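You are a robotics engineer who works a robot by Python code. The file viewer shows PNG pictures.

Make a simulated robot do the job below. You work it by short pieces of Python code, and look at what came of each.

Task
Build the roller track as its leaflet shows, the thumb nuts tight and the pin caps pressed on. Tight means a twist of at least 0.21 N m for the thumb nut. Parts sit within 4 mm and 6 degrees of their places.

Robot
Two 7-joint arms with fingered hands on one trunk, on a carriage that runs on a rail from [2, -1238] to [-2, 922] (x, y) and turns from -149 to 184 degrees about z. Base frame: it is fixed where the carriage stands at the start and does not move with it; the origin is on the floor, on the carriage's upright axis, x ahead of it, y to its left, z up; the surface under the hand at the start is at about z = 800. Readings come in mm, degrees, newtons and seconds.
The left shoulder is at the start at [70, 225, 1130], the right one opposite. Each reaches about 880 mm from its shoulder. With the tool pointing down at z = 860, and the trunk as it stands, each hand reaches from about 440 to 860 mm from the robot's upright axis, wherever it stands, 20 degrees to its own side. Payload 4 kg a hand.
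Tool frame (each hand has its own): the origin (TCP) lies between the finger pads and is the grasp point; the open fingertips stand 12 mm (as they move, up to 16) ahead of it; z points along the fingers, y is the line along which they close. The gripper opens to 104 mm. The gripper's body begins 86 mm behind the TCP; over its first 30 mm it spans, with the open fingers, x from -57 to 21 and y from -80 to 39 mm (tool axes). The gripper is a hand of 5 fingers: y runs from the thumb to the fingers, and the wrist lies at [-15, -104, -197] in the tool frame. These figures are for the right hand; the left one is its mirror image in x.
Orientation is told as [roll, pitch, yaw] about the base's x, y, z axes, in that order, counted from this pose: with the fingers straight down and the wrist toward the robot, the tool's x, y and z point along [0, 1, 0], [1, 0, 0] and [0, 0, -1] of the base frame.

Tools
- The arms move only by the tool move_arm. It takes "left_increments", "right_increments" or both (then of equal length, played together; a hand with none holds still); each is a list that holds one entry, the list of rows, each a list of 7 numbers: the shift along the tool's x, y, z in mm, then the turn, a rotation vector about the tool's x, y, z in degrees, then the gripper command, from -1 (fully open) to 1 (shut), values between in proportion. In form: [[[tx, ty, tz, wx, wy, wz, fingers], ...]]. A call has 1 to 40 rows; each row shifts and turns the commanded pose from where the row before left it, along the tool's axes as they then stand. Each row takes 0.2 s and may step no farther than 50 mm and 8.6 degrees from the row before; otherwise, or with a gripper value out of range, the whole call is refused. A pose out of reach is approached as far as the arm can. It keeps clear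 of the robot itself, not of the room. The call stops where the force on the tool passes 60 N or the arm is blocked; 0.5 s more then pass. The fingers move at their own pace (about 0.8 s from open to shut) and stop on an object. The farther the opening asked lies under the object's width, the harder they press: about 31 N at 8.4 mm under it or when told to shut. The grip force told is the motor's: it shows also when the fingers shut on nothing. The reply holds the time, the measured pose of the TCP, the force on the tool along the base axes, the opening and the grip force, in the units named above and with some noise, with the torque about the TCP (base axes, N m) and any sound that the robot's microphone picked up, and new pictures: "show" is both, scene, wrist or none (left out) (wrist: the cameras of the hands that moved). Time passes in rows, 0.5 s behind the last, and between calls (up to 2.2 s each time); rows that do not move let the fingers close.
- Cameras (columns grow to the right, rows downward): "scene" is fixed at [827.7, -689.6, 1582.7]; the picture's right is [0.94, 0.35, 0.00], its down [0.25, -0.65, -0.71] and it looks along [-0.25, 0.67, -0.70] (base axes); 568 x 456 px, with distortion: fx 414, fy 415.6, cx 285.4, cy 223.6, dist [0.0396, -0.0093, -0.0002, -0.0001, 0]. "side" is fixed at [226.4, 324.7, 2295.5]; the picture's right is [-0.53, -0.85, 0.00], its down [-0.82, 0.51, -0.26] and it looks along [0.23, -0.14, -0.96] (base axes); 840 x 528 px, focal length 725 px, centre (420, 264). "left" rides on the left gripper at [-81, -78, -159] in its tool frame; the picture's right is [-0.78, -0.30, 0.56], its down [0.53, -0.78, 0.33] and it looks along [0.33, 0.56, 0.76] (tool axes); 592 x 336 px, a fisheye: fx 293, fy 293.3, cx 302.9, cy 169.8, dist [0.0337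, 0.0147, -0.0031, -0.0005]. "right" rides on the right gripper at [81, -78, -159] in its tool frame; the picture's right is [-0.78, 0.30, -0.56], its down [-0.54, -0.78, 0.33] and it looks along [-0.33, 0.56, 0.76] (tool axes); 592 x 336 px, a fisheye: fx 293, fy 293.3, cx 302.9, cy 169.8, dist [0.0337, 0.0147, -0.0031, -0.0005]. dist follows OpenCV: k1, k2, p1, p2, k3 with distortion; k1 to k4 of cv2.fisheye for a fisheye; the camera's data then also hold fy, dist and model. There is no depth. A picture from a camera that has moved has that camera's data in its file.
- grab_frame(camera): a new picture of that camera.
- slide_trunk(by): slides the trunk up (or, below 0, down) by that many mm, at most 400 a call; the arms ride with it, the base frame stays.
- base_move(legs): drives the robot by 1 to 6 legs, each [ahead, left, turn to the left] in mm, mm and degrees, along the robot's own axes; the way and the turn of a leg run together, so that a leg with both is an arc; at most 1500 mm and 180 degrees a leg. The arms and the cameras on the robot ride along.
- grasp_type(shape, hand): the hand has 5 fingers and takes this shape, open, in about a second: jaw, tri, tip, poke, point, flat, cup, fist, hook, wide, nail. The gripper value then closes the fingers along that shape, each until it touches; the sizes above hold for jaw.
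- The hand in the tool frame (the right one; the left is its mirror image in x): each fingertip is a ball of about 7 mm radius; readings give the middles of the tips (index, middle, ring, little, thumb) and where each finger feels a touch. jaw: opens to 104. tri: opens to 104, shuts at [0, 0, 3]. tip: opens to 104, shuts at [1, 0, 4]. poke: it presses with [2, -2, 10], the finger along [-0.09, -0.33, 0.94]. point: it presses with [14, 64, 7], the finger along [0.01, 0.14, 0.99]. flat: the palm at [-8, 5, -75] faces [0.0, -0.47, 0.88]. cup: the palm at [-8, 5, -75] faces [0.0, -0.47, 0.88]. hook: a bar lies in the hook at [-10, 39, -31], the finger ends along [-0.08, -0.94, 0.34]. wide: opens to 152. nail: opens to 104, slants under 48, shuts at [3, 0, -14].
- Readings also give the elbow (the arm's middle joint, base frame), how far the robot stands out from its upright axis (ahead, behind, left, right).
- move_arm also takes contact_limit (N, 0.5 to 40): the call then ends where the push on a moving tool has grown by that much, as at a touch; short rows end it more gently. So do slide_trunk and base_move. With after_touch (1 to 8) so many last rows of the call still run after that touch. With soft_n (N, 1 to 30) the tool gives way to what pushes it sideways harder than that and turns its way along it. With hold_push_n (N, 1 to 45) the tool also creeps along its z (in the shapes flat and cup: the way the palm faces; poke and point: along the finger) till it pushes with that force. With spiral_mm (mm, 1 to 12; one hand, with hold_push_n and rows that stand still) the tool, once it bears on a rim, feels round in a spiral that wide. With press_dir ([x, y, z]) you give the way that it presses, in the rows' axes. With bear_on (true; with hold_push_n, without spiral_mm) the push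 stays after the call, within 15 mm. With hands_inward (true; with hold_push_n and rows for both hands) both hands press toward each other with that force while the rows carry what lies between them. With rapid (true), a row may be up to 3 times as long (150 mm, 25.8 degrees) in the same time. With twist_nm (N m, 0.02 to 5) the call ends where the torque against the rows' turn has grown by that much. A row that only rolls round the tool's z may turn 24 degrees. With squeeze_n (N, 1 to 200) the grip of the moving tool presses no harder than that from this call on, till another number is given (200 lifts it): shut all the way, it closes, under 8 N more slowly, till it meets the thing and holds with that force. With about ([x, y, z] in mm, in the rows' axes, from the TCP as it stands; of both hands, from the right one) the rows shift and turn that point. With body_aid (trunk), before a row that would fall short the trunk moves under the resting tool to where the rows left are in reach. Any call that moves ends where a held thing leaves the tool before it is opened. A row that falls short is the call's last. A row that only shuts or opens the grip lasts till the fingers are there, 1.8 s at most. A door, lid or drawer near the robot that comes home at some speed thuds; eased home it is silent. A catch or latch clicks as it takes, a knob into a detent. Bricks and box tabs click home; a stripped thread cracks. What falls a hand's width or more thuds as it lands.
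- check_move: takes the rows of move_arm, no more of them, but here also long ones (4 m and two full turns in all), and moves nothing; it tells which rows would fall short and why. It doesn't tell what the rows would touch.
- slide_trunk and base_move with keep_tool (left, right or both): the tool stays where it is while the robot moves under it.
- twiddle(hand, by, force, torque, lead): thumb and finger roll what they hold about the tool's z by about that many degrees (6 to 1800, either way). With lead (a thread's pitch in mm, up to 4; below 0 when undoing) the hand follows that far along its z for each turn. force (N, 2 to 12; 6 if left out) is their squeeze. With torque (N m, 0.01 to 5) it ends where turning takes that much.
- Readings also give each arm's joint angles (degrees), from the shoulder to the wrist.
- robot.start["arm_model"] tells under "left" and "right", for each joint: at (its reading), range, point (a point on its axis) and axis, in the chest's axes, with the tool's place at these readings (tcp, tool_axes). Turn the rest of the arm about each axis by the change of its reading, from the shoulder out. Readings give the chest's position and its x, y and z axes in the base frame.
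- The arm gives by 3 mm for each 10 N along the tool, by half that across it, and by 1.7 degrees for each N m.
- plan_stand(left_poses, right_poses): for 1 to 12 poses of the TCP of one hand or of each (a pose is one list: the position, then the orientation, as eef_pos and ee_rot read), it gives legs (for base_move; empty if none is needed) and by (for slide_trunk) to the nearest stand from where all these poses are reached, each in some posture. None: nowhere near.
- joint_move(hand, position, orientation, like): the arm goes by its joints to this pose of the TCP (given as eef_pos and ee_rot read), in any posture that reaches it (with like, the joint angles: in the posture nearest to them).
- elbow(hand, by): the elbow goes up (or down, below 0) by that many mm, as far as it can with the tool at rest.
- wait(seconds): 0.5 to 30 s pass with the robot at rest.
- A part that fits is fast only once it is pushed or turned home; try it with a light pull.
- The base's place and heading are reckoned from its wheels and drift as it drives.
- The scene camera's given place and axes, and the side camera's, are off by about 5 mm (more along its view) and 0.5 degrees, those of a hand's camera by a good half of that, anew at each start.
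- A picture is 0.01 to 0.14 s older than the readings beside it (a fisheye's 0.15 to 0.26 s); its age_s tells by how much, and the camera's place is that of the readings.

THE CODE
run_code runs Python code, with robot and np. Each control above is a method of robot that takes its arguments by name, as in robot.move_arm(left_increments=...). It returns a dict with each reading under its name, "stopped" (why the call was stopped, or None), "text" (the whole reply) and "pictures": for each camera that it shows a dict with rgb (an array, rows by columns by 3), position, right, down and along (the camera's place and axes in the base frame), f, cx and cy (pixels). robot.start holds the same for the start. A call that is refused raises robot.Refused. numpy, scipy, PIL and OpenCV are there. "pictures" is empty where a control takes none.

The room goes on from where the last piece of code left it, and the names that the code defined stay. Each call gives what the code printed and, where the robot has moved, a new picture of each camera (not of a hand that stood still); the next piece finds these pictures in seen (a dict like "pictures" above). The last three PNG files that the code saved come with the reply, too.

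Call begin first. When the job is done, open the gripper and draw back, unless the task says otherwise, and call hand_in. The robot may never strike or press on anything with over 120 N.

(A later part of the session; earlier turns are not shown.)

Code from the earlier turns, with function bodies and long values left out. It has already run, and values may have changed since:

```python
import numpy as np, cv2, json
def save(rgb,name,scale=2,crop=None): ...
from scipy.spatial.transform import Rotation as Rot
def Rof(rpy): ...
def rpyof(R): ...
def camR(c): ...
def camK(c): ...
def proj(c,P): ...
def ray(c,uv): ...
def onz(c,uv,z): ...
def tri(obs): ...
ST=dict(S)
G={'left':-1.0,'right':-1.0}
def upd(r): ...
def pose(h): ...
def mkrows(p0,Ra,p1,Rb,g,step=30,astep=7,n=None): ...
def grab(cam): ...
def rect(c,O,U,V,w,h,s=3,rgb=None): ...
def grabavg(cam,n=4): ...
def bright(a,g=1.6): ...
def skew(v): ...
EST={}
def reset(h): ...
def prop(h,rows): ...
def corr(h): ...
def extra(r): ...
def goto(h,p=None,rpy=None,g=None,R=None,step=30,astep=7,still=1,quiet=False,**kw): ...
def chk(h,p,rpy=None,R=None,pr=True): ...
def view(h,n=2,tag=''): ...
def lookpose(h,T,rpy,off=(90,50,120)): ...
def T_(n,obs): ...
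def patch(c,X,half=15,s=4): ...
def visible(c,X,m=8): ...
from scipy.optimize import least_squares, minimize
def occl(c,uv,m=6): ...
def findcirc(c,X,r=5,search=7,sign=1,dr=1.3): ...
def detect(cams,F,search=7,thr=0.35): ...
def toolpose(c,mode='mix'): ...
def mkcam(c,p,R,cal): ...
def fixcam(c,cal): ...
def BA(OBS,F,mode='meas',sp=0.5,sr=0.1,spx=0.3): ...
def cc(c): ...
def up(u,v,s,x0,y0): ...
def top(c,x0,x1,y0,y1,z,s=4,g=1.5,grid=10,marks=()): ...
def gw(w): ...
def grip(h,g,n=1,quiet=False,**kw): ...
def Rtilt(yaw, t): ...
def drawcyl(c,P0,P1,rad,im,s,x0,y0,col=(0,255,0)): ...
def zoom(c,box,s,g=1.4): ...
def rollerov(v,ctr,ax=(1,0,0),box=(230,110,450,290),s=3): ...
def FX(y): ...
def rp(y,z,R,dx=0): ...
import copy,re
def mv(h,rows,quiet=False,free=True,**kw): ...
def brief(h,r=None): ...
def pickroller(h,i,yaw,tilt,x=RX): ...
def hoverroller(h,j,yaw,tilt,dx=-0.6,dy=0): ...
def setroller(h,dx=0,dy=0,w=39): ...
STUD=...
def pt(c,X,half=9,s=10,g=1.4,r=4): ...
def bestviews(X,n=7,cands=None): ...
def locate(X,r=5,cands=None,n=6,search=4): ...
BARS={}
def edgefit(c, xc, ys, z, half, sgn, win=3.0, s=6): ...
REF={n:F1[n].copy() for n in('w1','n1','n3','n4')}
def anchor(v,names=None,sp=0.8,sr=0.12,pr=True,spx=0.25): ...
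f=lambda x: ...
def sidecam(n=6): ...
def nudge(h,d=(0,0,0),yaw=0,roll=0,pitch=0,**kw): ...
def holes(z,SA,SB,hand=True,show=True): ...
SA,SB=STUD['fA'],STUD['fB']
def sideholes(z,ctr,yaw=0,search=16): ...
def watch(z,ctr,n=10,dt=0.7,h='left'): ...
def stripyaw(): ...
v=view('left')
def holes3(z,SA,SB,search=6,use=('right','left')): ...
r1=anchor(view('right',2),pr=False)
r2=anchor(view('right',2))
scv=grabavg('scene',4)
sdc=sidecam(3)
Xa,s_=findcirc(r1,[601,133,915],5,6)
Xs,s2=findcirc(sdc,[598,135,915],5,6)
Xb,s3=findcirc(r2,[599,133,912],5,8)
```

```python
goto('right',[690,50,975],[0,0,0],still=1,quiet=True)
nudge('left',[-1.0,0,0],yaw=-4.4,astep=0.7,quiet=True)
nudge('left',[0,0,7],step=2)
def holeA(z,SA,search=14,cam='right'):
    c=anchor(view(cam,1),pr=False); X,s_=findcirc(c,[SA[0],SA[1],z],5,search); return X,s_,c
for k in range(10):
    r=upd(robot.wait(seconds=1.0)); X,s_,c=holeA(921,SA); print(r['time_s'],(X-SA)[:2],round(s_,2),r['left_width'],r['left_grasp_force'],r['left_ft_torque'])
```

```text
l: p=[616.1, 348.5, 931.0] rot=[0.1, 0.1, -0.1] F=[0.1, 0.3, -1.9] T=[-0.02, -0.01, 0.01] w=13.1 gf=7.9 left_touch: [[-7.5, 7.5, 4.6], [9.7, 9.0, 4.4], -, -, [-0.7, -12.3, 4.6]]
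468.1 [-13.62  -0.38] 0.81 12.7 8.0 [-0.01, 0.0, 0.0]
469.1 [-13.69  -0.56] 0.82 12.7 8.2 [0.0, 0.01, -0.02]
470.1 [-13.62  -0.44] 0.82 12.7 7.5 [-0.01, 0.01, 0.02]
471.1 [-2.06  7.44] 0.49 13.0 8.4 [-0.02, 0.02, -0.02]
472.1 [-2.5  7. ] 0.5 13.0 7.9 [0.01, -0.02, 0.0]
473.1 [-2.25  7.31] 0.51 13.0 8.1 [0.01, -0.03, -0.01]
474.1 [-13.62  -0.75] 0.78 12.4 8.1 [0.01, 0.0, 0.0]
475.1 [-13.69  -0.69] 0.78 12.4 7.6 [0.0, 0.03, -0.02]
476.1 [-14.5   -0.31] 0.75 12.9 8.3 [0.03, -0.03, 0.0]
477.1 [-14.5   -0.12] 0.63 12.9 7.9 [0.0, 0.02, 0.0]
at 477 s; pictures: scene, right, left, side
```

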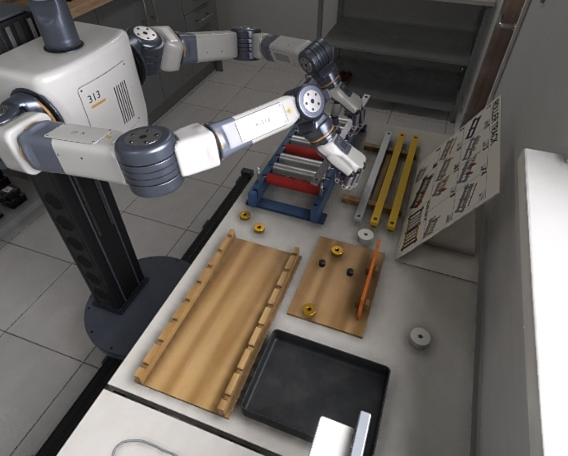

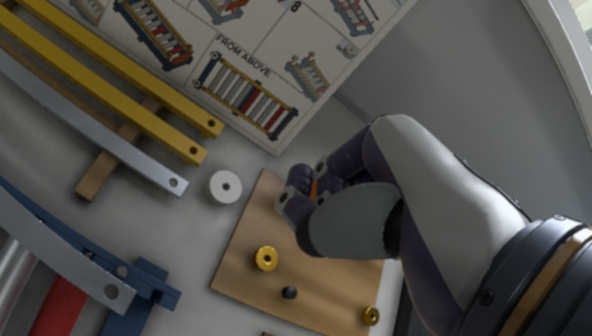

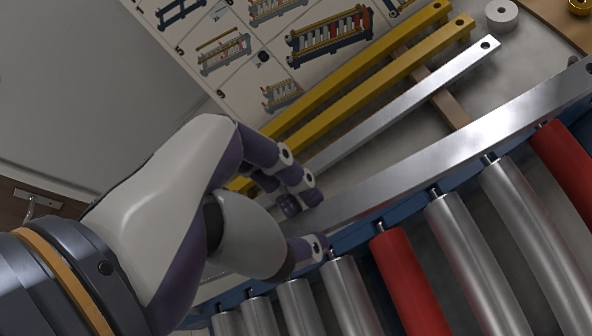

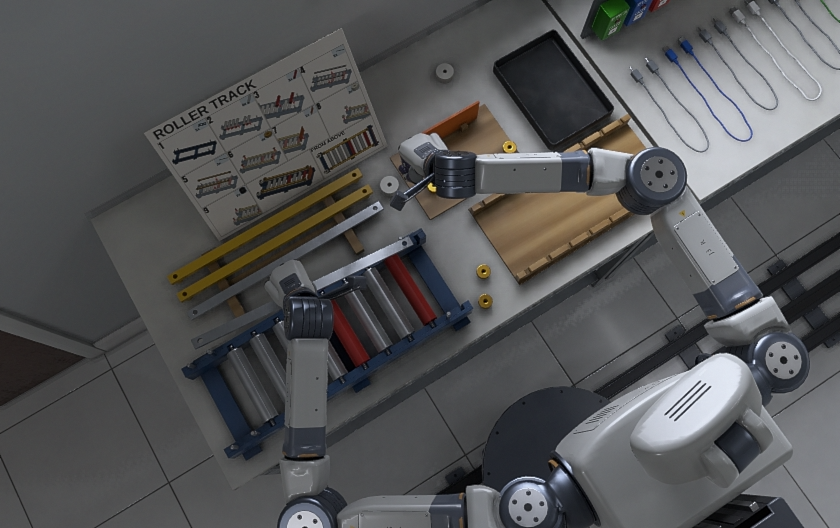

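```python
goto('right',[600,-100,1020],[0,0,0],still=1,quiet=True)
goto('left',[676,348,935],[0,0,4.6],step=10,astep=0.8,still=2)
goto('left',[676,348,860],step=10,still=3)
print(stripyaw())
```

```text
l: p=[676.1, 348.8, 935.0] rot=[0.0, 0.2, 4.7] F=[0.4, 0.2, -2.0] T=[0.02, -0.02, 0.02] w=12.0 gf=7.6 left_touch: [[-7.8, 8.5, 3.5], [9.3, 10.0, 4.0], -, -, [-0.6, -11.7, 4.0]]
l: p=[675.0, 350.3, 859.5] rot=[0.0, 0.1, 4.6] F=[-0.2, -0.2, -2.2] T=[0.01, 0.04, 0.01] w=13.3 gf=7.7 left_touch: [[-8.5, 7.6, 4.4], [8.8, 9.1, 4.1], -, -, [0.1, -12.3, 3.5]]
(-2.23, 0.98)
at 483 s; pictures: scene, right, left, side
```

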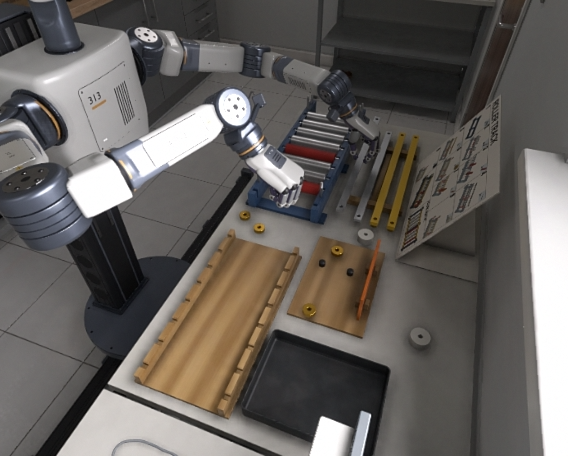

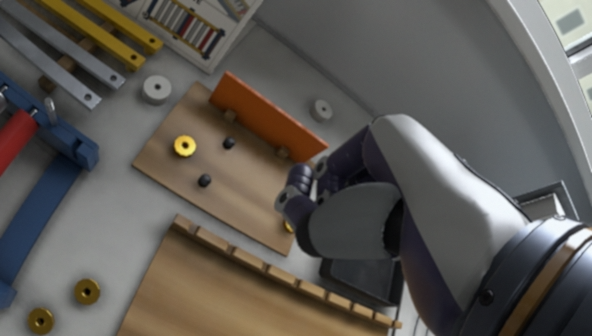

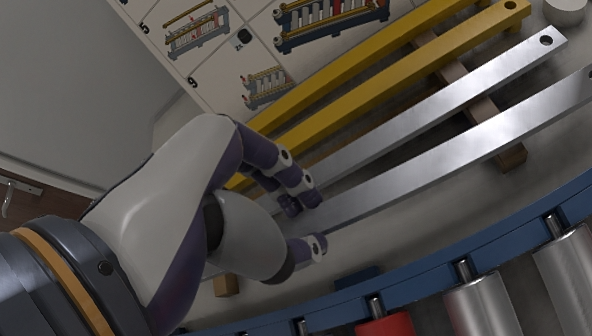

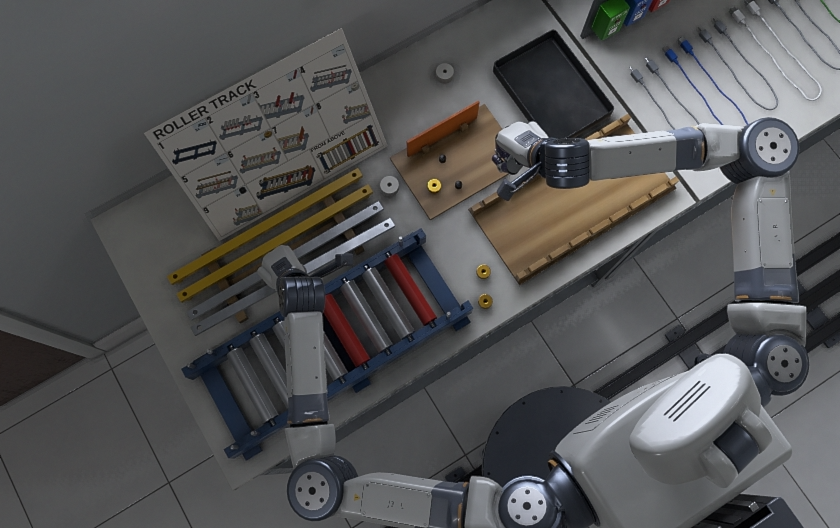

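```python
goto('left',[676,348,840],[0,0,5.6],step=5,astep=0.5,still=2,quiet=True)
r=goto('left',[676,348,822],step=1.5,still=0,contact_limit=4)
grip('left',gw(26),2)
goto('left',EST['left']['p']+[0,0,25],step=5,quiet=True); goto('left',[620,420,1020],[0,0,0],still=2)
sdc=sidecam(3); print(findcirc(sdc,[676,133,826],5,14),findcirc(sdc,[676,563,826],5,14))
```

```text
l: p=[675.6, 349.2, 828.1] rot=[0.0, 0.0, 5.8] F=[-0.9, 0.6, -0.6] T=[0.0, -0.01, -0.01] w=12.8 gf=7.8 STOP=stopped in row 11 (left hand): touch;'s line, as far along as the tool got left_touch: [[-8.9, 8.0, 3.1], [9.4, 7.7, 3.7], -, -, [-0.9, -11.9, 2.4]]
l: p=[675.6, 349.2, 828.2] rot=[0.0, 0.1, 5.8] F=[0.2, 0.2, 0.3] T=[-0.06, 0.0, -0.02] w=24.8 gf=0.0 
l: p=[620.8, 420.9, 1019.1] rot=[0.1, -0.1, 0.0] F=[-0.2, -0.1, 0.3] T=[-0.02, 0.02, -0.01] w=24.8 gf=0.0 
(array([687.31, 132.06, 826.  ]), np.float64(0.9376393782347042)) (array([663.06, 561.5 , 826.  ]), np.float64(0.666529985532451))
at 492 s; pictures: scene, left, side
```

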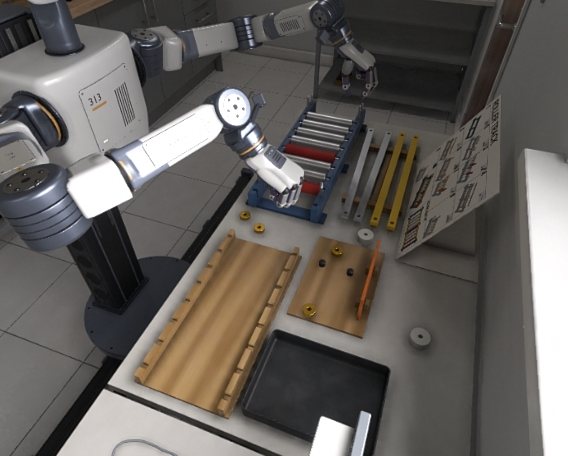

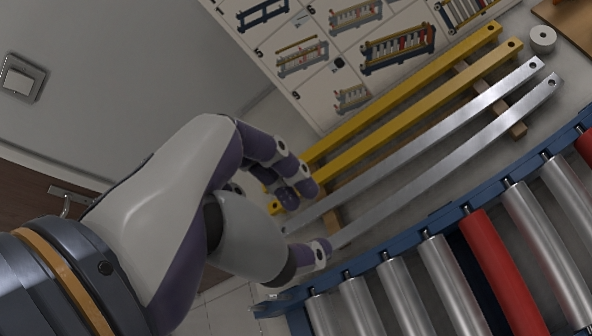

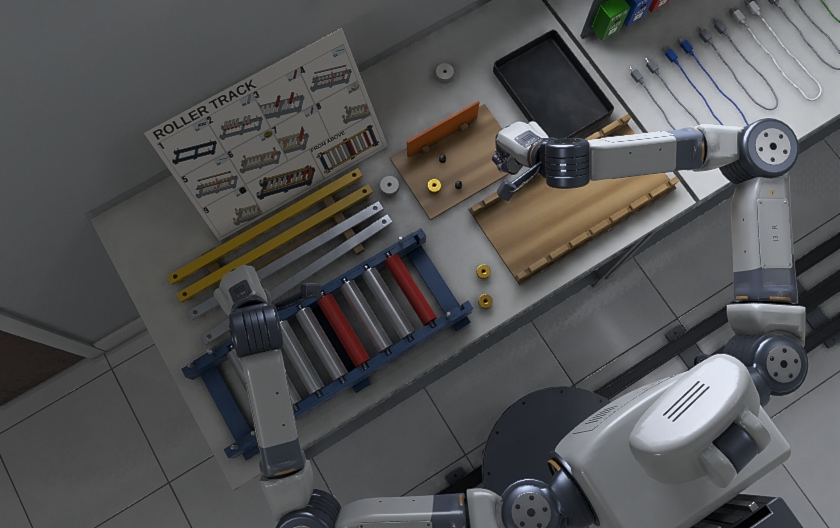

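```python
WT={'R':np.eye(3),'t':np.zeros(3)}
def upd(r):
    for h in('left','right'):
        if h+'_eef_pos' in r and not r.get('_w'):
            r[h+'_raw']=(r[h+'_eef_pos'],r[h+'_ee_rot'])
            r[h+'_eef_pos']=np.round(WT['R']@np.array(r[h+'_eef_pos'])+WT['t'],2).tolist()
            r[h+'_ee_rot']=np.round(rpyof(WT['R']@Rof(r[h+'_ee_rot'])),2).tolist()
    r['_w']=True
    for k,v in r.items():
        if k not in('pictures',): ST[k]=v
    return r
def grab(cam):
    c=dict(robot.grab_frame(camera=cam)['pictures'][cam])
    if cam in('left','right'):
        c['position']=WT['R']@c['position']+WT['t']
        for k in('right','down','along'): c[k]=WT['R']@c[k]
    return c
goto('left',[600,230,1020],[0,0,0],still=1,quiet=True); goto('right',[600,-230,1020],[0,0,0],still=1,quiet=True)
r=upd(robot.base_move(legs=[[0,348,0]])); print(r['text'])
r=upd(robot.wait(seconds=1)); reset('left'); reset('right')
```

```text
time_s: 498.1
left_eef_pos: [598.4, 578.6, 1019.2]
left_ee_rot: [0.0, 0.0, 0.3]
left_force: [-0.5, 0.4, 1.0]
left_ft_torque: [0.03, -0.03, 0.0]
left_width: 24.8
left_grasp_force: 0.0
left_shape: tri
left_fingertips: [[-8.7, 20.6, 3.8], [9.4, 20.8, 4.3], [25.0, -7.0, -55.1], [36.1, -8.3, -61.9], [-0.9, -21.6, 2.6]]
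left_joint angles: [79.6, 49.2, -60.4, 104.7, 59.5, -88.7, 48.0]
left_elbow: [302.4, 819.0, 1093.7]
right_eef_pos: [598.8, 120.3, 1017.4]
right_ee_rot: [0.0, 0.1, 0.0]
right_force: [-0.9, -0.4, -1.2]
right_ft_torque: [-0.02, 0.0, 0.02]
right_width: 0.0
right_grasp_force: 0.0
right_shape: fist
right_fingertips: [[6.2, -5.7, -56.6], [-9.1, -6.3, -58.1], [-23.7, -9.8, -62.4], [-37.2, -9.6, -66.6], [20.2, 17.6, -19.6]]
right_joint angles: [101.1, 52.9, -89.2, 104.9, 69.4, -75.1, 54.8]
right_elbow: [289.8, -138.3, 1172.9]
trunk travel left (down, up): [-622.0, 318.0]
robot x, y, heading: [-1.6, 348.0, 0.5]
stands out: [658.0, 228.0, 796.0, 1804.0]
chest position: [0.4, 346.7, 1127.1]
chest axes: [[1.0, 0.003, 0.0], [-0.003, 1.0, -0.0007], [0.0, 0.0007, 1.0]]
at 499 s; pictures: scene, right, left, side
```

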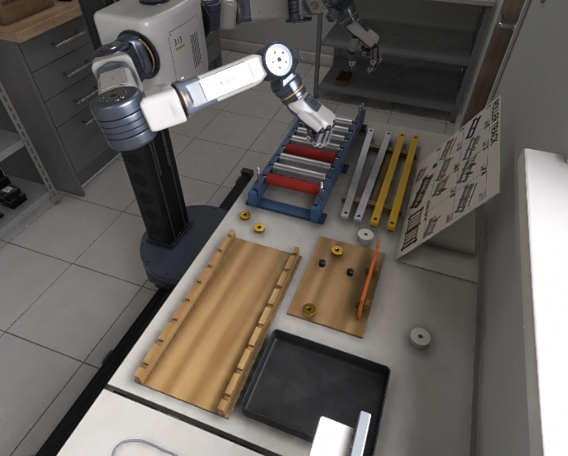

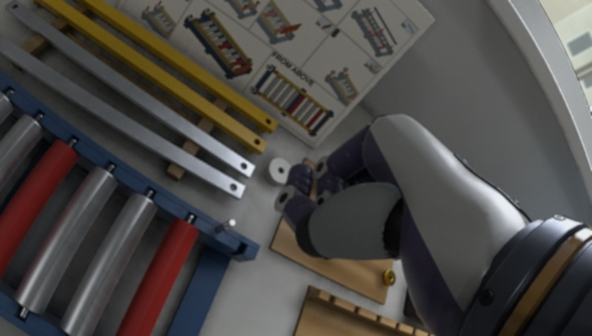

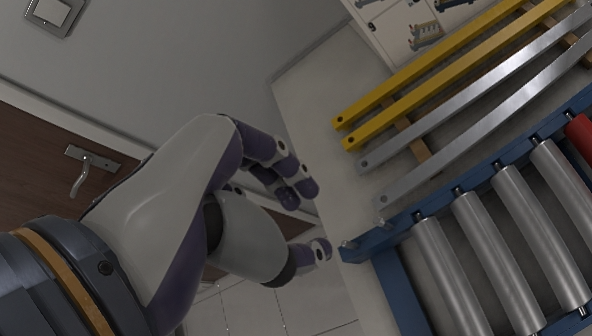

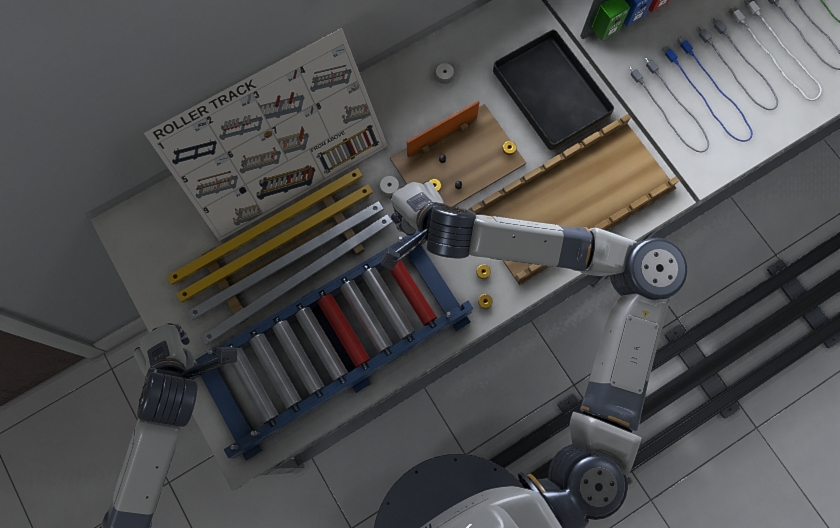

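```python
def fitW(vs,names=None,search=8,apply=True):
    cs=[cc(v) for v in vs]; O=detect(dict(enumerate(cs)),{n:REF[n] for n in(names or REF) if n in REF},search=search,thr=0.55)
    def cam(i,x):
        Rz=Rot.from_euler('z',x[0],degrees=True).as_matrix(); c=dict(cs[i]); P0=np.array([600,348,0.])
        c['position']=Rz@(c['position']-P0)+P0+x[1:4]
        for k in('right','down','along'): c[k]=Rz@c[k]
        return fixcam(c,x[4+6*i:10+6*i])
    def f(x):
        cm=[cam(i,x) for i in range(len(cs))]
        return np.r_[np.concatenate([(proj(cm[i],REF[n])[0]-uv)/0.3 for i,n,uv,_ in O]),x[0]/1,x[1:3]/10,x[3]/1.0,(x[4:].reshape(-1,6)/np.array([.6]*3+[.12]*3)).ravel()]
    s=least_squares(f,np.zeros(4+6*len(cs)),loss='soft_l1'); x=s.x
    sd_=np.sqrt(np.diag(np.linalg.inv(s.jac.T@s.jac)))[:4]
    print(len(O),'obs; yaw,dx,dy,dz',x[:4],'sd',sd_,'max px',np.abs(f(x)[:2*len(O)]).max()*.3); print(x[4:].reshape(-1,6))
    if apply:
        Rz=Rot.from_euler('z',x[0],degrees=True).as_matrix(); P0=np.array([600,348,0.]); t=P0-Rz@P0+x[1:4]
        WT['R']=Rz@WT['R']; WT['t']=Rz@WT['t']+t
        for h in EST:
            EST[h]['p']=Rz@EST[h]['p']+t; EST[h]['R']=Rz@EST[h]['R']
            ST[h+'_eef_pos']=(Rz@np.array(ST[h+'_eef_pos'])+t).tolist(); ST[h+'_ee_rot']=rpyof(Rz@Rof(ST[h+'_ee_rot'])).tolist()
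    return x
vs=[]
for p in([690,40,980],[620,20,970],[520,0,970],[700,90,960]):
    goto('right',p,[0,0,0],still=3,quiet=True); vs.append(view('right'))
for p in([690,640,960],[620,660,960],[720,600,980]):
    goto('left',p,[0,0,0],still=3,quiet=True); vs.append(view('left'))
x=fitW(vs)
```

```text
29 obs; yaw,dx,dy,dz [-0.03  0.65 -0.13 -0.22] sd [0.06 0.4  0.42 0.45] max px 0.2514275785611062
[[-0.07 -0.06 -0.13 -0.01  0.03 -0.01]
 [-0.13 -0.03  0.02 -0.    0.01 -0.  ]
 [-0.02  0.16 -0.12  0.05  0.02  0.08]
 [ 0.07 -0.42  0.24 -0.2  -0.02 -0.01]
 [ 0.13 -0.16 -0.03 -0.03 -0.02 -0.01]
 [-0.04  0.17 -0.05  0.04  0.02  0.03]
 [ 0.07  0.3  -0.    0.07 -0.01  0.01]]
at 511 s; pictures: scene, right, left, side
```

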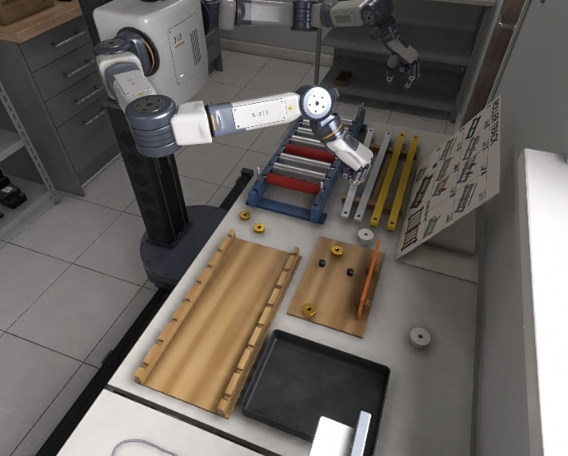

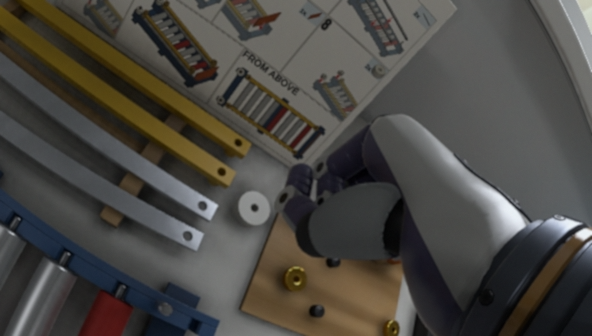

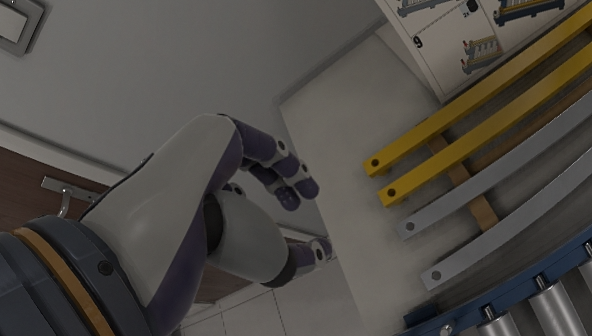

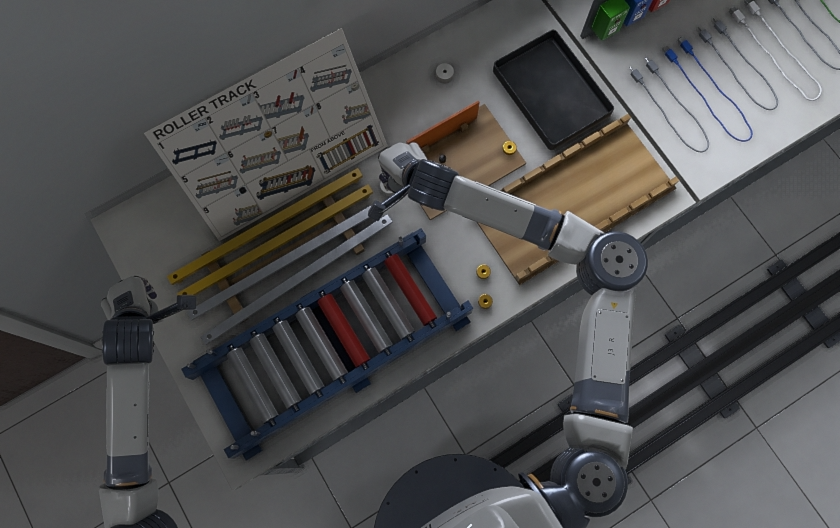

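```python
def mv2(rl,rr,quiet=False,free=True,**kw):
    rows={'left':rl,'right':rr}; r=None
    for i in range(0,len(rl),40):
        e0=copy.deepcopy(EST)
        r=upd(robot.move_arm(left_increments=[rl[i:i+40]],right_increments=[rr[i:i+40]],**kw))
        for h in rows:
            prop(h,rows[h][i:i+40])
            if r['stopped']:
                d=EST[h]['p']-e0[h]['p']; d/=max(np.linalg.norm(d),1e-9); p,_=pose(h)
                EST[h]['p']=e0[h]['p']+d*(d@(p-e0[h]['p'])); EST[h]['C'][:3,:3]+=np.outer(d,d)*1.0
        if r['stopped']: break
    else:
        if free:
            for h in rows:
                if not any(rows[h][-1][:6]) and any(any(w[:6]) for w in rows[h]): corr(h)
    for h in rows: G[h]=rows[h][-1][6]
    if not quiet or r['stopped']: print(brief('left',r)); print(brief('right',r)[:140]); print('   ',extra(r))
    return r
def rows2(pl,pr,Rl=None,Rr=None,g=None,step=25,astep=6,still=1):
    T={'left':(np.array(pl,float),Rl),'right':(np.array(pr,float),Rr)}; n=1
    for h,(p,R) in T.items(): n=max(n,len(mkrows(EST[h]['p'],EST[h]['R'],p,EST[h]['R'] if R is None else R,0,step,astep)))
    out=[]
    for h,(p,R) in T.items():
        gg=G[h] if g is None else g
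        out.append(mkrows(EST[h]['p'],EST[h]['R'],p,EST[h]['R'] if R is None else R,gg,n=n)+[[0,0,0,0,0,0,float(gg)]]*still)
    return out
def goto2(pl,pr,Rl=None,Rr=None,g=None,step=25,astep=6,still=1,**kw):
    a,b=rows2(pl,pr,Rl,Rr,g,step,astep,still); return mv2(a,b,**kw)
def chk2(pl,pr,Rl=None,Rr=None):
    a,b=rows2(pl,pr,Rl,Rr,None,45,8,0); t=robot.check_move(left_increments=[a],right_increments=[b])['text']; ok=t.startswith('every row')
    if not ok: print([l for l in t.split('\n') if 'fingertips' not in l])
    return ok
def grip2(g,n=2,**kw):
    w=[[0,0,0,0,0,0,float(g)]]*n; return mv2(w,w,**kw)
def barpose(A,B,z,pitch=0):
    d=(np.array(B)-A)[:2]; d/=np.linalg.norm(d); m=((np.array(A)+B)/2)[:2]; yaw=np.degrees(np.arctan2(-d[0],d[1])); R=Rof([0,pitch,yaw])
    off=R@[0,0,3.3]
    return np.r_[m+116*d,z]-off,np.r_[m-116*d,z]-off,R,R
for h in('left','right'): upd(robot.grasp_type(shape='tip',hand=h)); G[h]=-1
cA=[findcirc(cc(v),[687.3,132,826],5,4) for v in vs[:4]]; print(cA)
A=np.mean([anchor(v,pr=False) and findcirc(anchor(v,pr=False),[687.3,132,826],5,4)[0] for v in vs[:0]],0) if 0 else None
va=anchor(view('right'),pr=False); vb=anchor(view('left'),pr=False)
A=findcirc(va,[687.3,132,826],5,4)[0]; B=findcirc(vb,[663,561.5,826],5,4)[0]; print(A,B,np.linalg.norm(A-B))
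goto2(*barpose(A,B,950),g=gw(28),still=2)
print(chk2(*barpose(STUD['nA'],STUD['nB'],865)),chk2(*barpose(*BARS['yf'],825)),chk2(*barpose(*BARS['yf'],825,-8)))
```

```text
[(array([687.61, 132.44, 826.  ]), np.float64(0.6934565389386859)), (array([687.8, 132.5, 826. ]), np.float64(0.7932169842540469)), (array([687.55, 131.69, 826.  ]), np.float64(0.8217291053132797)), (array([687.11, 134.  , 826.  ]), np.float64(0.8415599669094016))]
[687.74 132.44 826.  ] [663.   561.56 826.  ] 429.83742220896727
l: p=[668.61, 462.13, 954.48] rot=[-0.1, -0.1, 3.37] F=[-0.0, -0.2, 0.1] T=[0.01, -0.01, -0.02] w=28.3 gf=0.1
r: p=[681.29, 229.03, 953.48] rot=[-0.1, -0.1, 3.27] F=[0.1, 0.2, 0.0] T=[0.02, -0.01, 0.01] w=23.9 gf=0.0
    
True True True
at 515 s; pictures: scene, right, left, side
```

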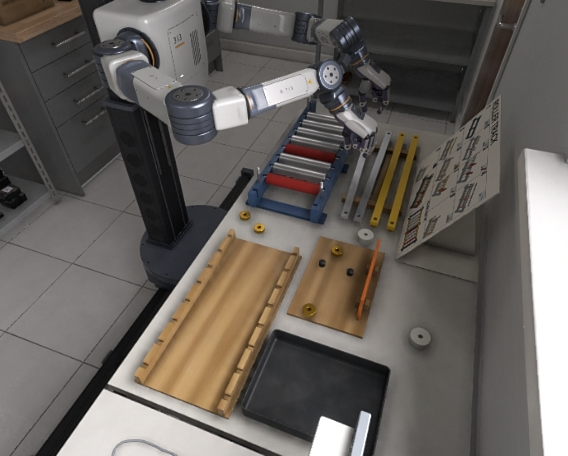

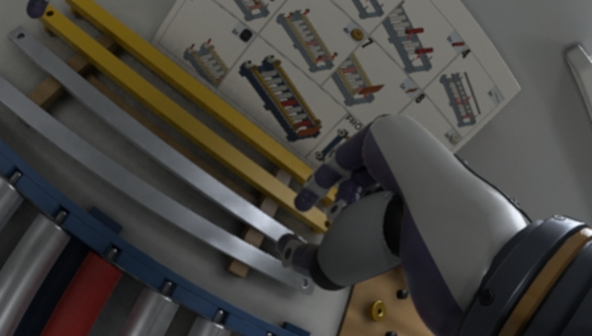

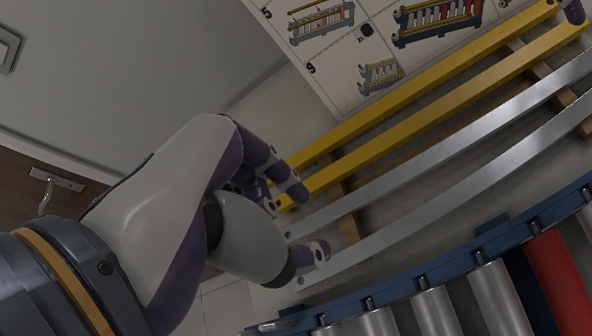

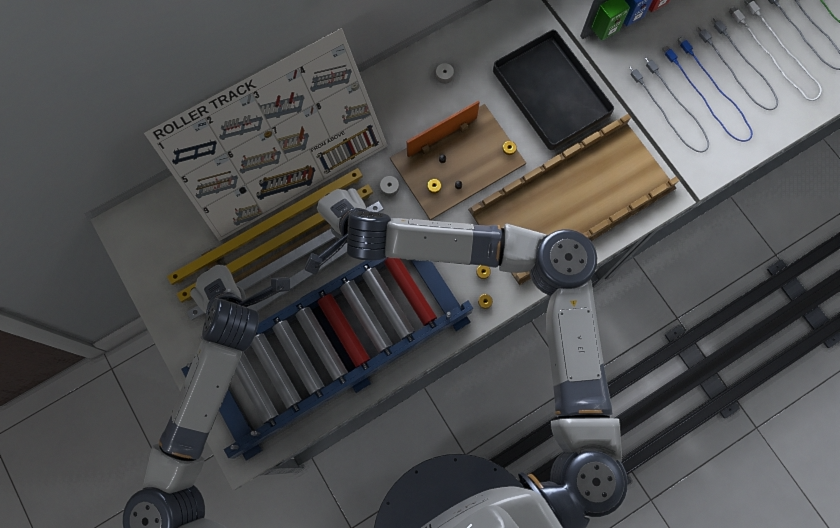

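```python
def tips(h): t=ST[h+'_fingertips']; return t[0],t[4]
def takebar(A,B,ztop,zmid,w=29,sq=10,pitch=0):
    goto2(*barpose(A,B,zmid+70,pitch),g=gw(w+6),still=1,quiet=True)
    goto2(*barpose(A,B,zmid+25,pitch),g=gw(w),still=2,quiet=True); print(tips('left'),tips('right'))
    r=goto2(*barpose(A,B,zmid,pitch),step=5,still=2,contact_limit=4)
    if r['stopped']: return False
    grip2(1,3,squeeze_n=sq); print(tips('left'),tips('right'))
    goto2(*barpose(A,B,zmid+12,pitch),step=3,still=2,quiet=True)
    goto2(*barpose(A,B,zmid+40,pitch),step=10,still=3); print(tips('left'),tips('right'))
    return True
takebar(A,B,826,823)
```

```text
([-1.2, 19.8, 4.1], [0.0, -22.0, 2.6]) ([0.2, 20.8, 3.3], [-0.3, -22.9, 2.2])
l: p=[668.51, 463.33, 826.08] rot=[0.0, 0.0, 3.47] F=[-0.4, 0.3, -0.3] T=[0.03, -0.01, -0.02] w=26.7 gf=0.0
r: p=[682.29, 231.32, 826.28] rot=[-0.1, -0.1, 3.27] F=[0.1, -0.1, -0.4] T=[0.05, 0.0, -0.03] w=28.1 gf=0.0
    
l: p=[668.51, 463.33, 825.78] rot=[0.0, 0.0, 3.47] F=[-0.2, -0.1, 0.0] T=[0.0, 0.02, 0.02] w=14.5 gf=10.4
r: p=[682.39, 231.42, 826.28] rot=[-0.1, -0.1, 3.27] F=[0.1, 0.2, 0.1] T=[0.01, -0.01, -0.04] w=15.0 gf=10.0
    left_touch: [[0.3, 8.1, 3.9], -, -, -, [-0.4, -11.0, 2.8]] | right_touch: [[0.0, 10.6, 3.8], -, -, -, [-0.2, -8.7, 3.3]]
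([-0.2, 14.4, 4.3], [-0.1, -16.5, 3.3]) ([0.5, 15.3, 3.4], [0.6, -14.1, 2.6])
l: p=[668.01, 463.63, 866.98] rot=[0.0, 0.0, 3.47] F=[-0.1, -0.4, -0.9] T=[0.01, 0.0, 0.01] w=14.5 gf=9.7
r: p=[681.19, 231.13, 866.08] rot=[0.0, 0.0, 3.27] F=[0.2, 0.6, -1.0] T=[-0.02, -0.03, 0.03] w=14.8 gf=9.8
    left_touch: [[-0.2, 9.2, 4.2], -, -, -, [-0.9, -9.9, 3.5]] | right_touch: [[0.1, 11.4, 3.3], -, -, -, [0.1, -8.2, 3.4]]
([-0.2, 14.4, 4.3], [-0.1, -16.5, 3.3]) ([0.5, 15.3, 3.4], [0.6, -14.1, 2.6])
at 524 s; pictures: scene, right, left, side
```

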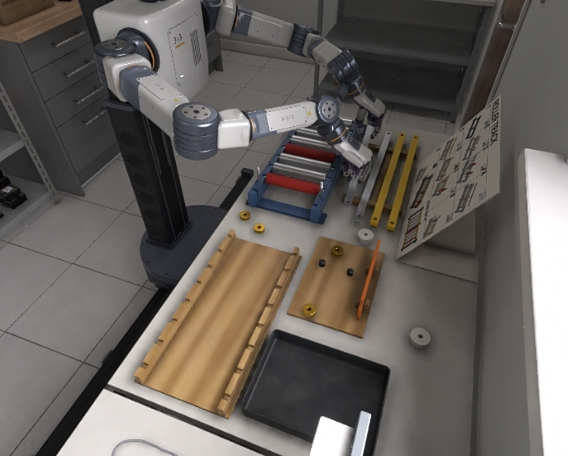

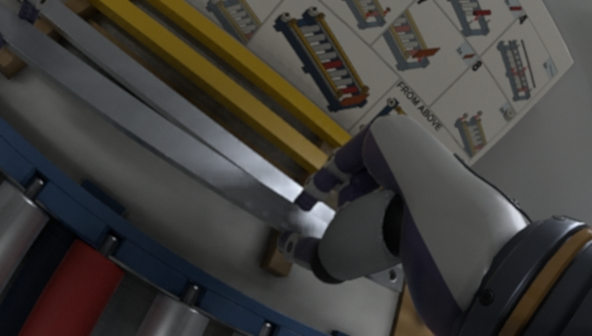

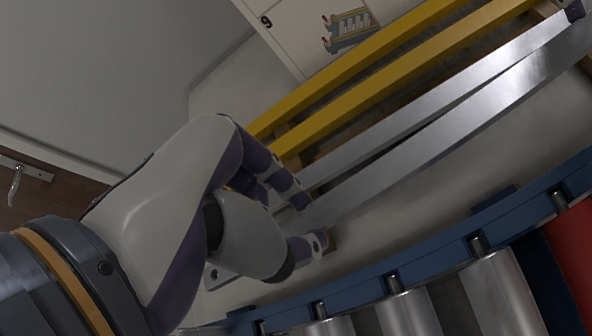

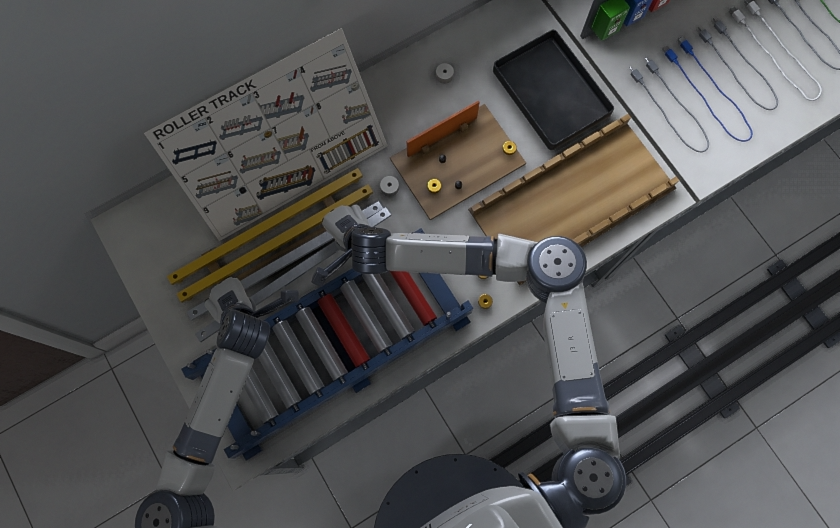

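```python
def holes2(z,SA,SB,search=5,r=5):
    sdc=sidecam(5); res={}; ims=[]
    for nm,S_,hh in(('B',SB,'left'),('A',SA,'right')):
        X,s_=findcirc(sdc,[S_[0],S_[1],z],r,search); c=cc(view(hh,3)); X2,s2=findcirc(c,[S_[0],S_[1],z],r,search)
        X3,e=tri([(sdc,proj(sdc,X)[0]),(c,proj(c,X2)[0])])
        print(nm,'side',(X-S_)[:2],round(s_,2),'| wrist',(X2-S_)[:2],round(s2,2),'| tri',X3-[S_[0],S_[1],z],e); res[nm]=(X-S_)[:2]
        ims+=[pt(sdc,[S_[0],S_[1],z],18,9,2.2 if nm=='B' else 1.5,5),pt(c,[S_[0],S_[1],z],18,9,2,5)]
    save(np.hstack(ims),'a.png',1); return res
goto2(*barpose(A,B,935),step=15,still=0,quiet=True)
SA,SB=STUD['fA'],STUD['fB']
goto2(*barpose(SA,SB,935),step=12,astep=0.6,still=1,quiet=True)
goto2(*barpose(SA,SB,916),step=6,still=3)
res=holes2(919,SA,SB)
```

```text
l: p=[615.02, 464.66, 919.68] rot=[-0.1, 0.4, 0.17] F=[-0.1, -0.4, -1.0] T=[0.0, 0.01, 0.03] w=12.9 gf=10.1
r: p=[615.09, 231.96, 919.98] rot=[-0.1, 0.0, 0.17] F=[0.3, 0.5, -0.9] T=[0.01, 0.01, 0.0] w=14.7 gf=10.0
    left_touch: [[-0.4, 9.8, 4.1], -, -, -, [-0.3, -10.2, 2.6]] | right_touch: [[1.3, 11.2, 4.1], -, -, -, [1.2, -8.8, 3.0]]
B side [-0.44  0.94] 0.92 | wrist [0.56 1.62] 0.9 | tri [-0.27  0.69  0.81] [0.4, 0.4]
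A side [0.62 0.19] 0.95 | wrist [ 0.88 -0.06] 0.79 | tri [0.63 0.24 0.27] [0.1, 0.1]
at 529 s; pictures: scene, right, left, side, a.png
```

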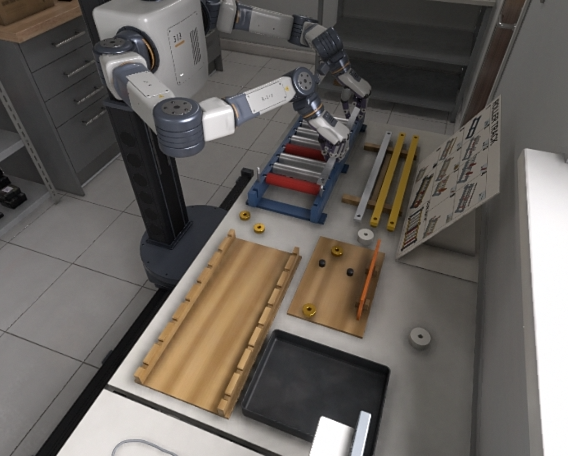

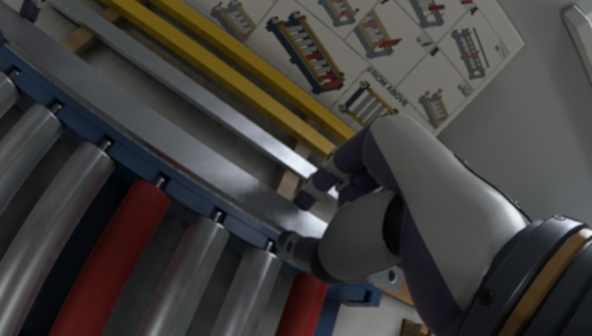

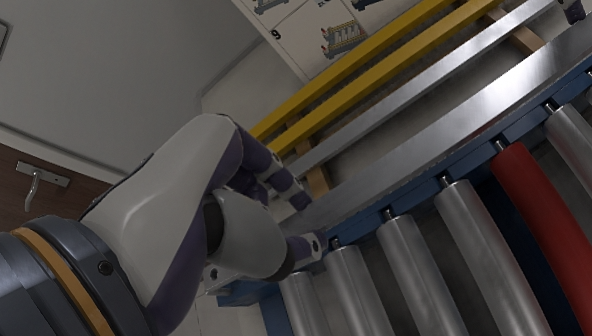

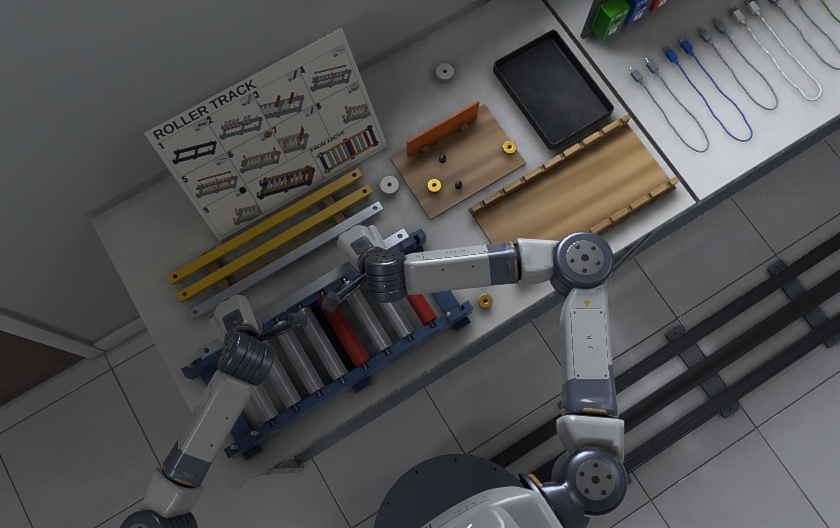

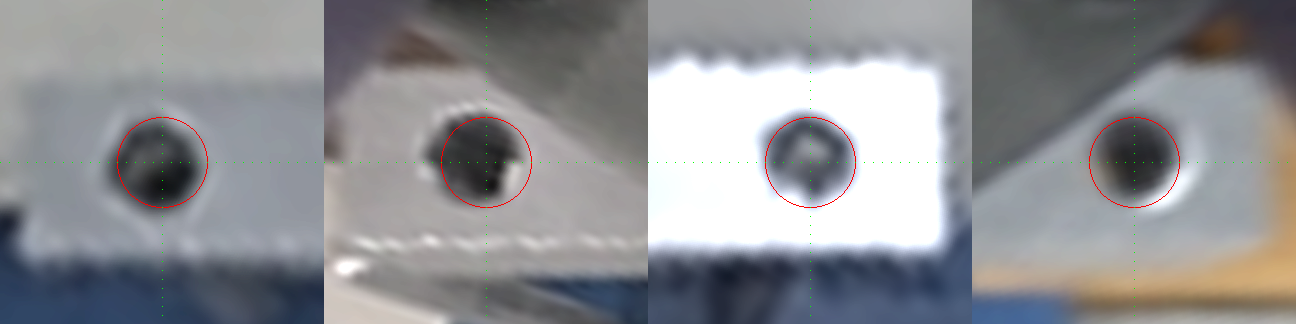

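```python
cA=np.array([-0.5,-0.4,0]); cB=np.array([0.2,-0.4,0])
goto2(*barpose(SA+cA,SB+cB,914.5),still=1,quiet=True,free=False)
r=goto2(*barpose(SA+cA,SB+cB,900),step=1.0,still=2,contact_limit=3,free=False)
if not r['stopped']: r=goto2(*barpose(SA+cA,SB+cB,876),step=2,still=2,contact_limit=3,free=False)
```

```text
l: p=[614.31, 463.16, 901.88] rot=[-0.1, 0.4, 0.17] F=[0.5, 0.8, -0.8] T=[-0.01, 0.01, 0.01] w=12.1 gf=9.6
r: p=[613.99, 231.36, 901.88] rot=[-0.1, 0.0, 0.27] F=[0.4, -0.8, -0.8] T=[0.0, 0.0, 0.01] w=14.8 gf=10.1
    left_touch: [[0.8, 9.9, 3.7], -, -, -, [0.2, -11.0, 3.7]] | right_touch: [[0.9, 11.1, 3.4], -, -, -, [1.9, -9.2, 3.4]]
l: p=[615.22, 463.86, 878.08] rot=[-0.1, 0.4, 0.17] F=[0.5, -0.2, -0.8] T=[0.03, 0.0, 0.0] w=12.1 gf=9.8
r: p=[615.39, 229.86, 879.18] rot=[-0.1, -0.1, 0.27] F=[0.1, -0.2, -0.9] T=[0.0, 0.02, 0.01] w=15.2 gf=10.2
    left_touch: [[0.6, 10.3, 4.2], -, -, -, [0.6, -10.0, 3.3]] | right_touch: [[1.2, 11.7, 3.9], -, -, -, [1.6, -8.8, 3.1]]
at 536 s; pictures: scene, right, left, side
```

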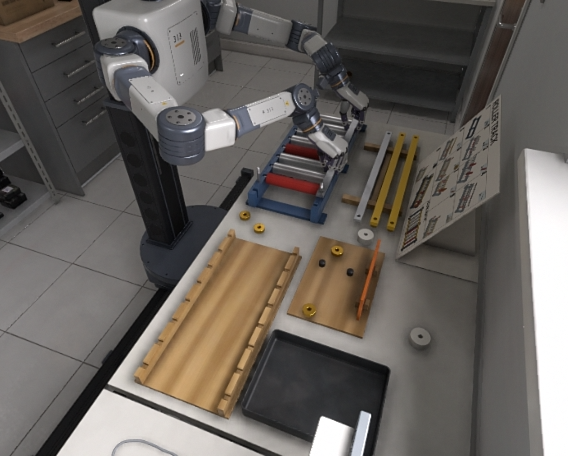

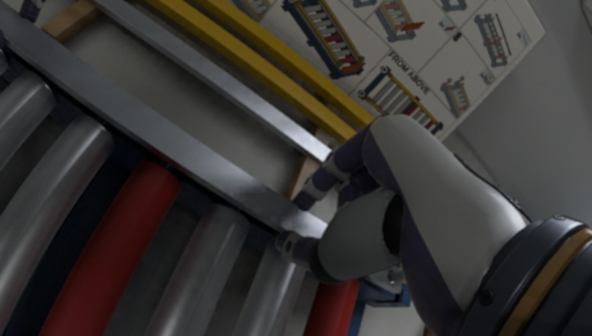

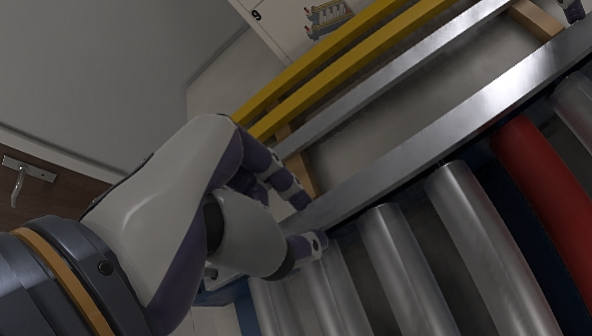

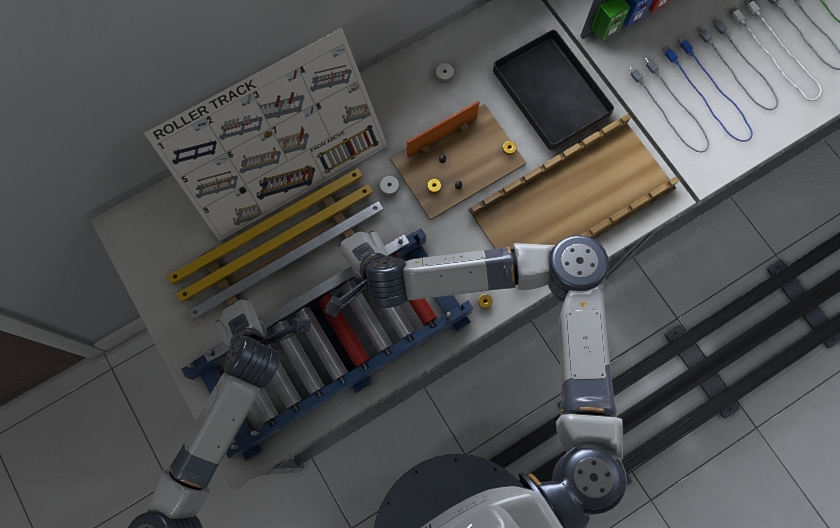

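```python
r=goto2(*barpose(SA+cA,SB+cB,868),step=1,still=0,contact_limit=2,free=False)
grip2(gw(28),2)
goto2(EST['left']['p']+[0,0,25],EST['right']['p']+[0,0,25],step=6,quiet=True)
A,B=BARS['sf']
goto2(*barpose(A,B,930),still=3,quiet=True)
sdc=sidecam(4); a=findcirc(sdc,A,5,5); b=findcirc(sdc,B,5,5); print(a[0]-A,a[1],b[0]-B,b[1])
print([findcirc(cc(view(h)),X,5,5)[0]-X for h,X in(('right',A),('left',B))])
```

```text
l: p=[614.02, 464.06, 877.18] rot=[-0.1, 0.4, 0.17] F=[-0.4, -0.7, 0.0] T=[0.0, 0.06, 0.04] w=12.1 gf=10.4 STOP=stopped in row 3 (left hand): touch;'s line, as far along as the tool got
r: p=[614.69, 232.36, 878.38] rot=[-0.1, 0.0, 0.27] F=[0.1, -0.3, 0.4] T=[-0.03, -0.01, -0.01] w=15.2 gf=10.0 STOP=stopped in row 3 (left ha
    left_touch: [[0.3, 10.8, 3.9], -, -, -, [1.0, -10.8, 4.1]] | right_touch: [[1.8, 11.1, 3.8], -, -, -, [0.8, -9.7, 3.8]]
l: p=[613.92, 464.16, 877.28] rot=[-0.1, 0.4, 0.17] F=[-0.0, 0.0, 0.0] T=[-0.01, -0.03, -0.01] w=25.9 gf=0.0
r: p=[614.79, 232.86, 878.78] rot=[-0.1, -0.1, 0.27] F=[0.0, 0.2, 0.2] T=[0.01, 0.0, -0.02] w=28.4 gf=0.1
    right_touch: [-, -, -, -, [-5.9, -23.6, 12.7]]
[2.06 1.12 0.  ] 0.5811338797891236 [-5.5   5.44  0.  ] 0.332940125647648
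[array([ 1.12, -1.62,  0.  ]), array([ 4.38, -1.94,  0.  ])]
at 542 s; pictures: scene, right, left, side
```

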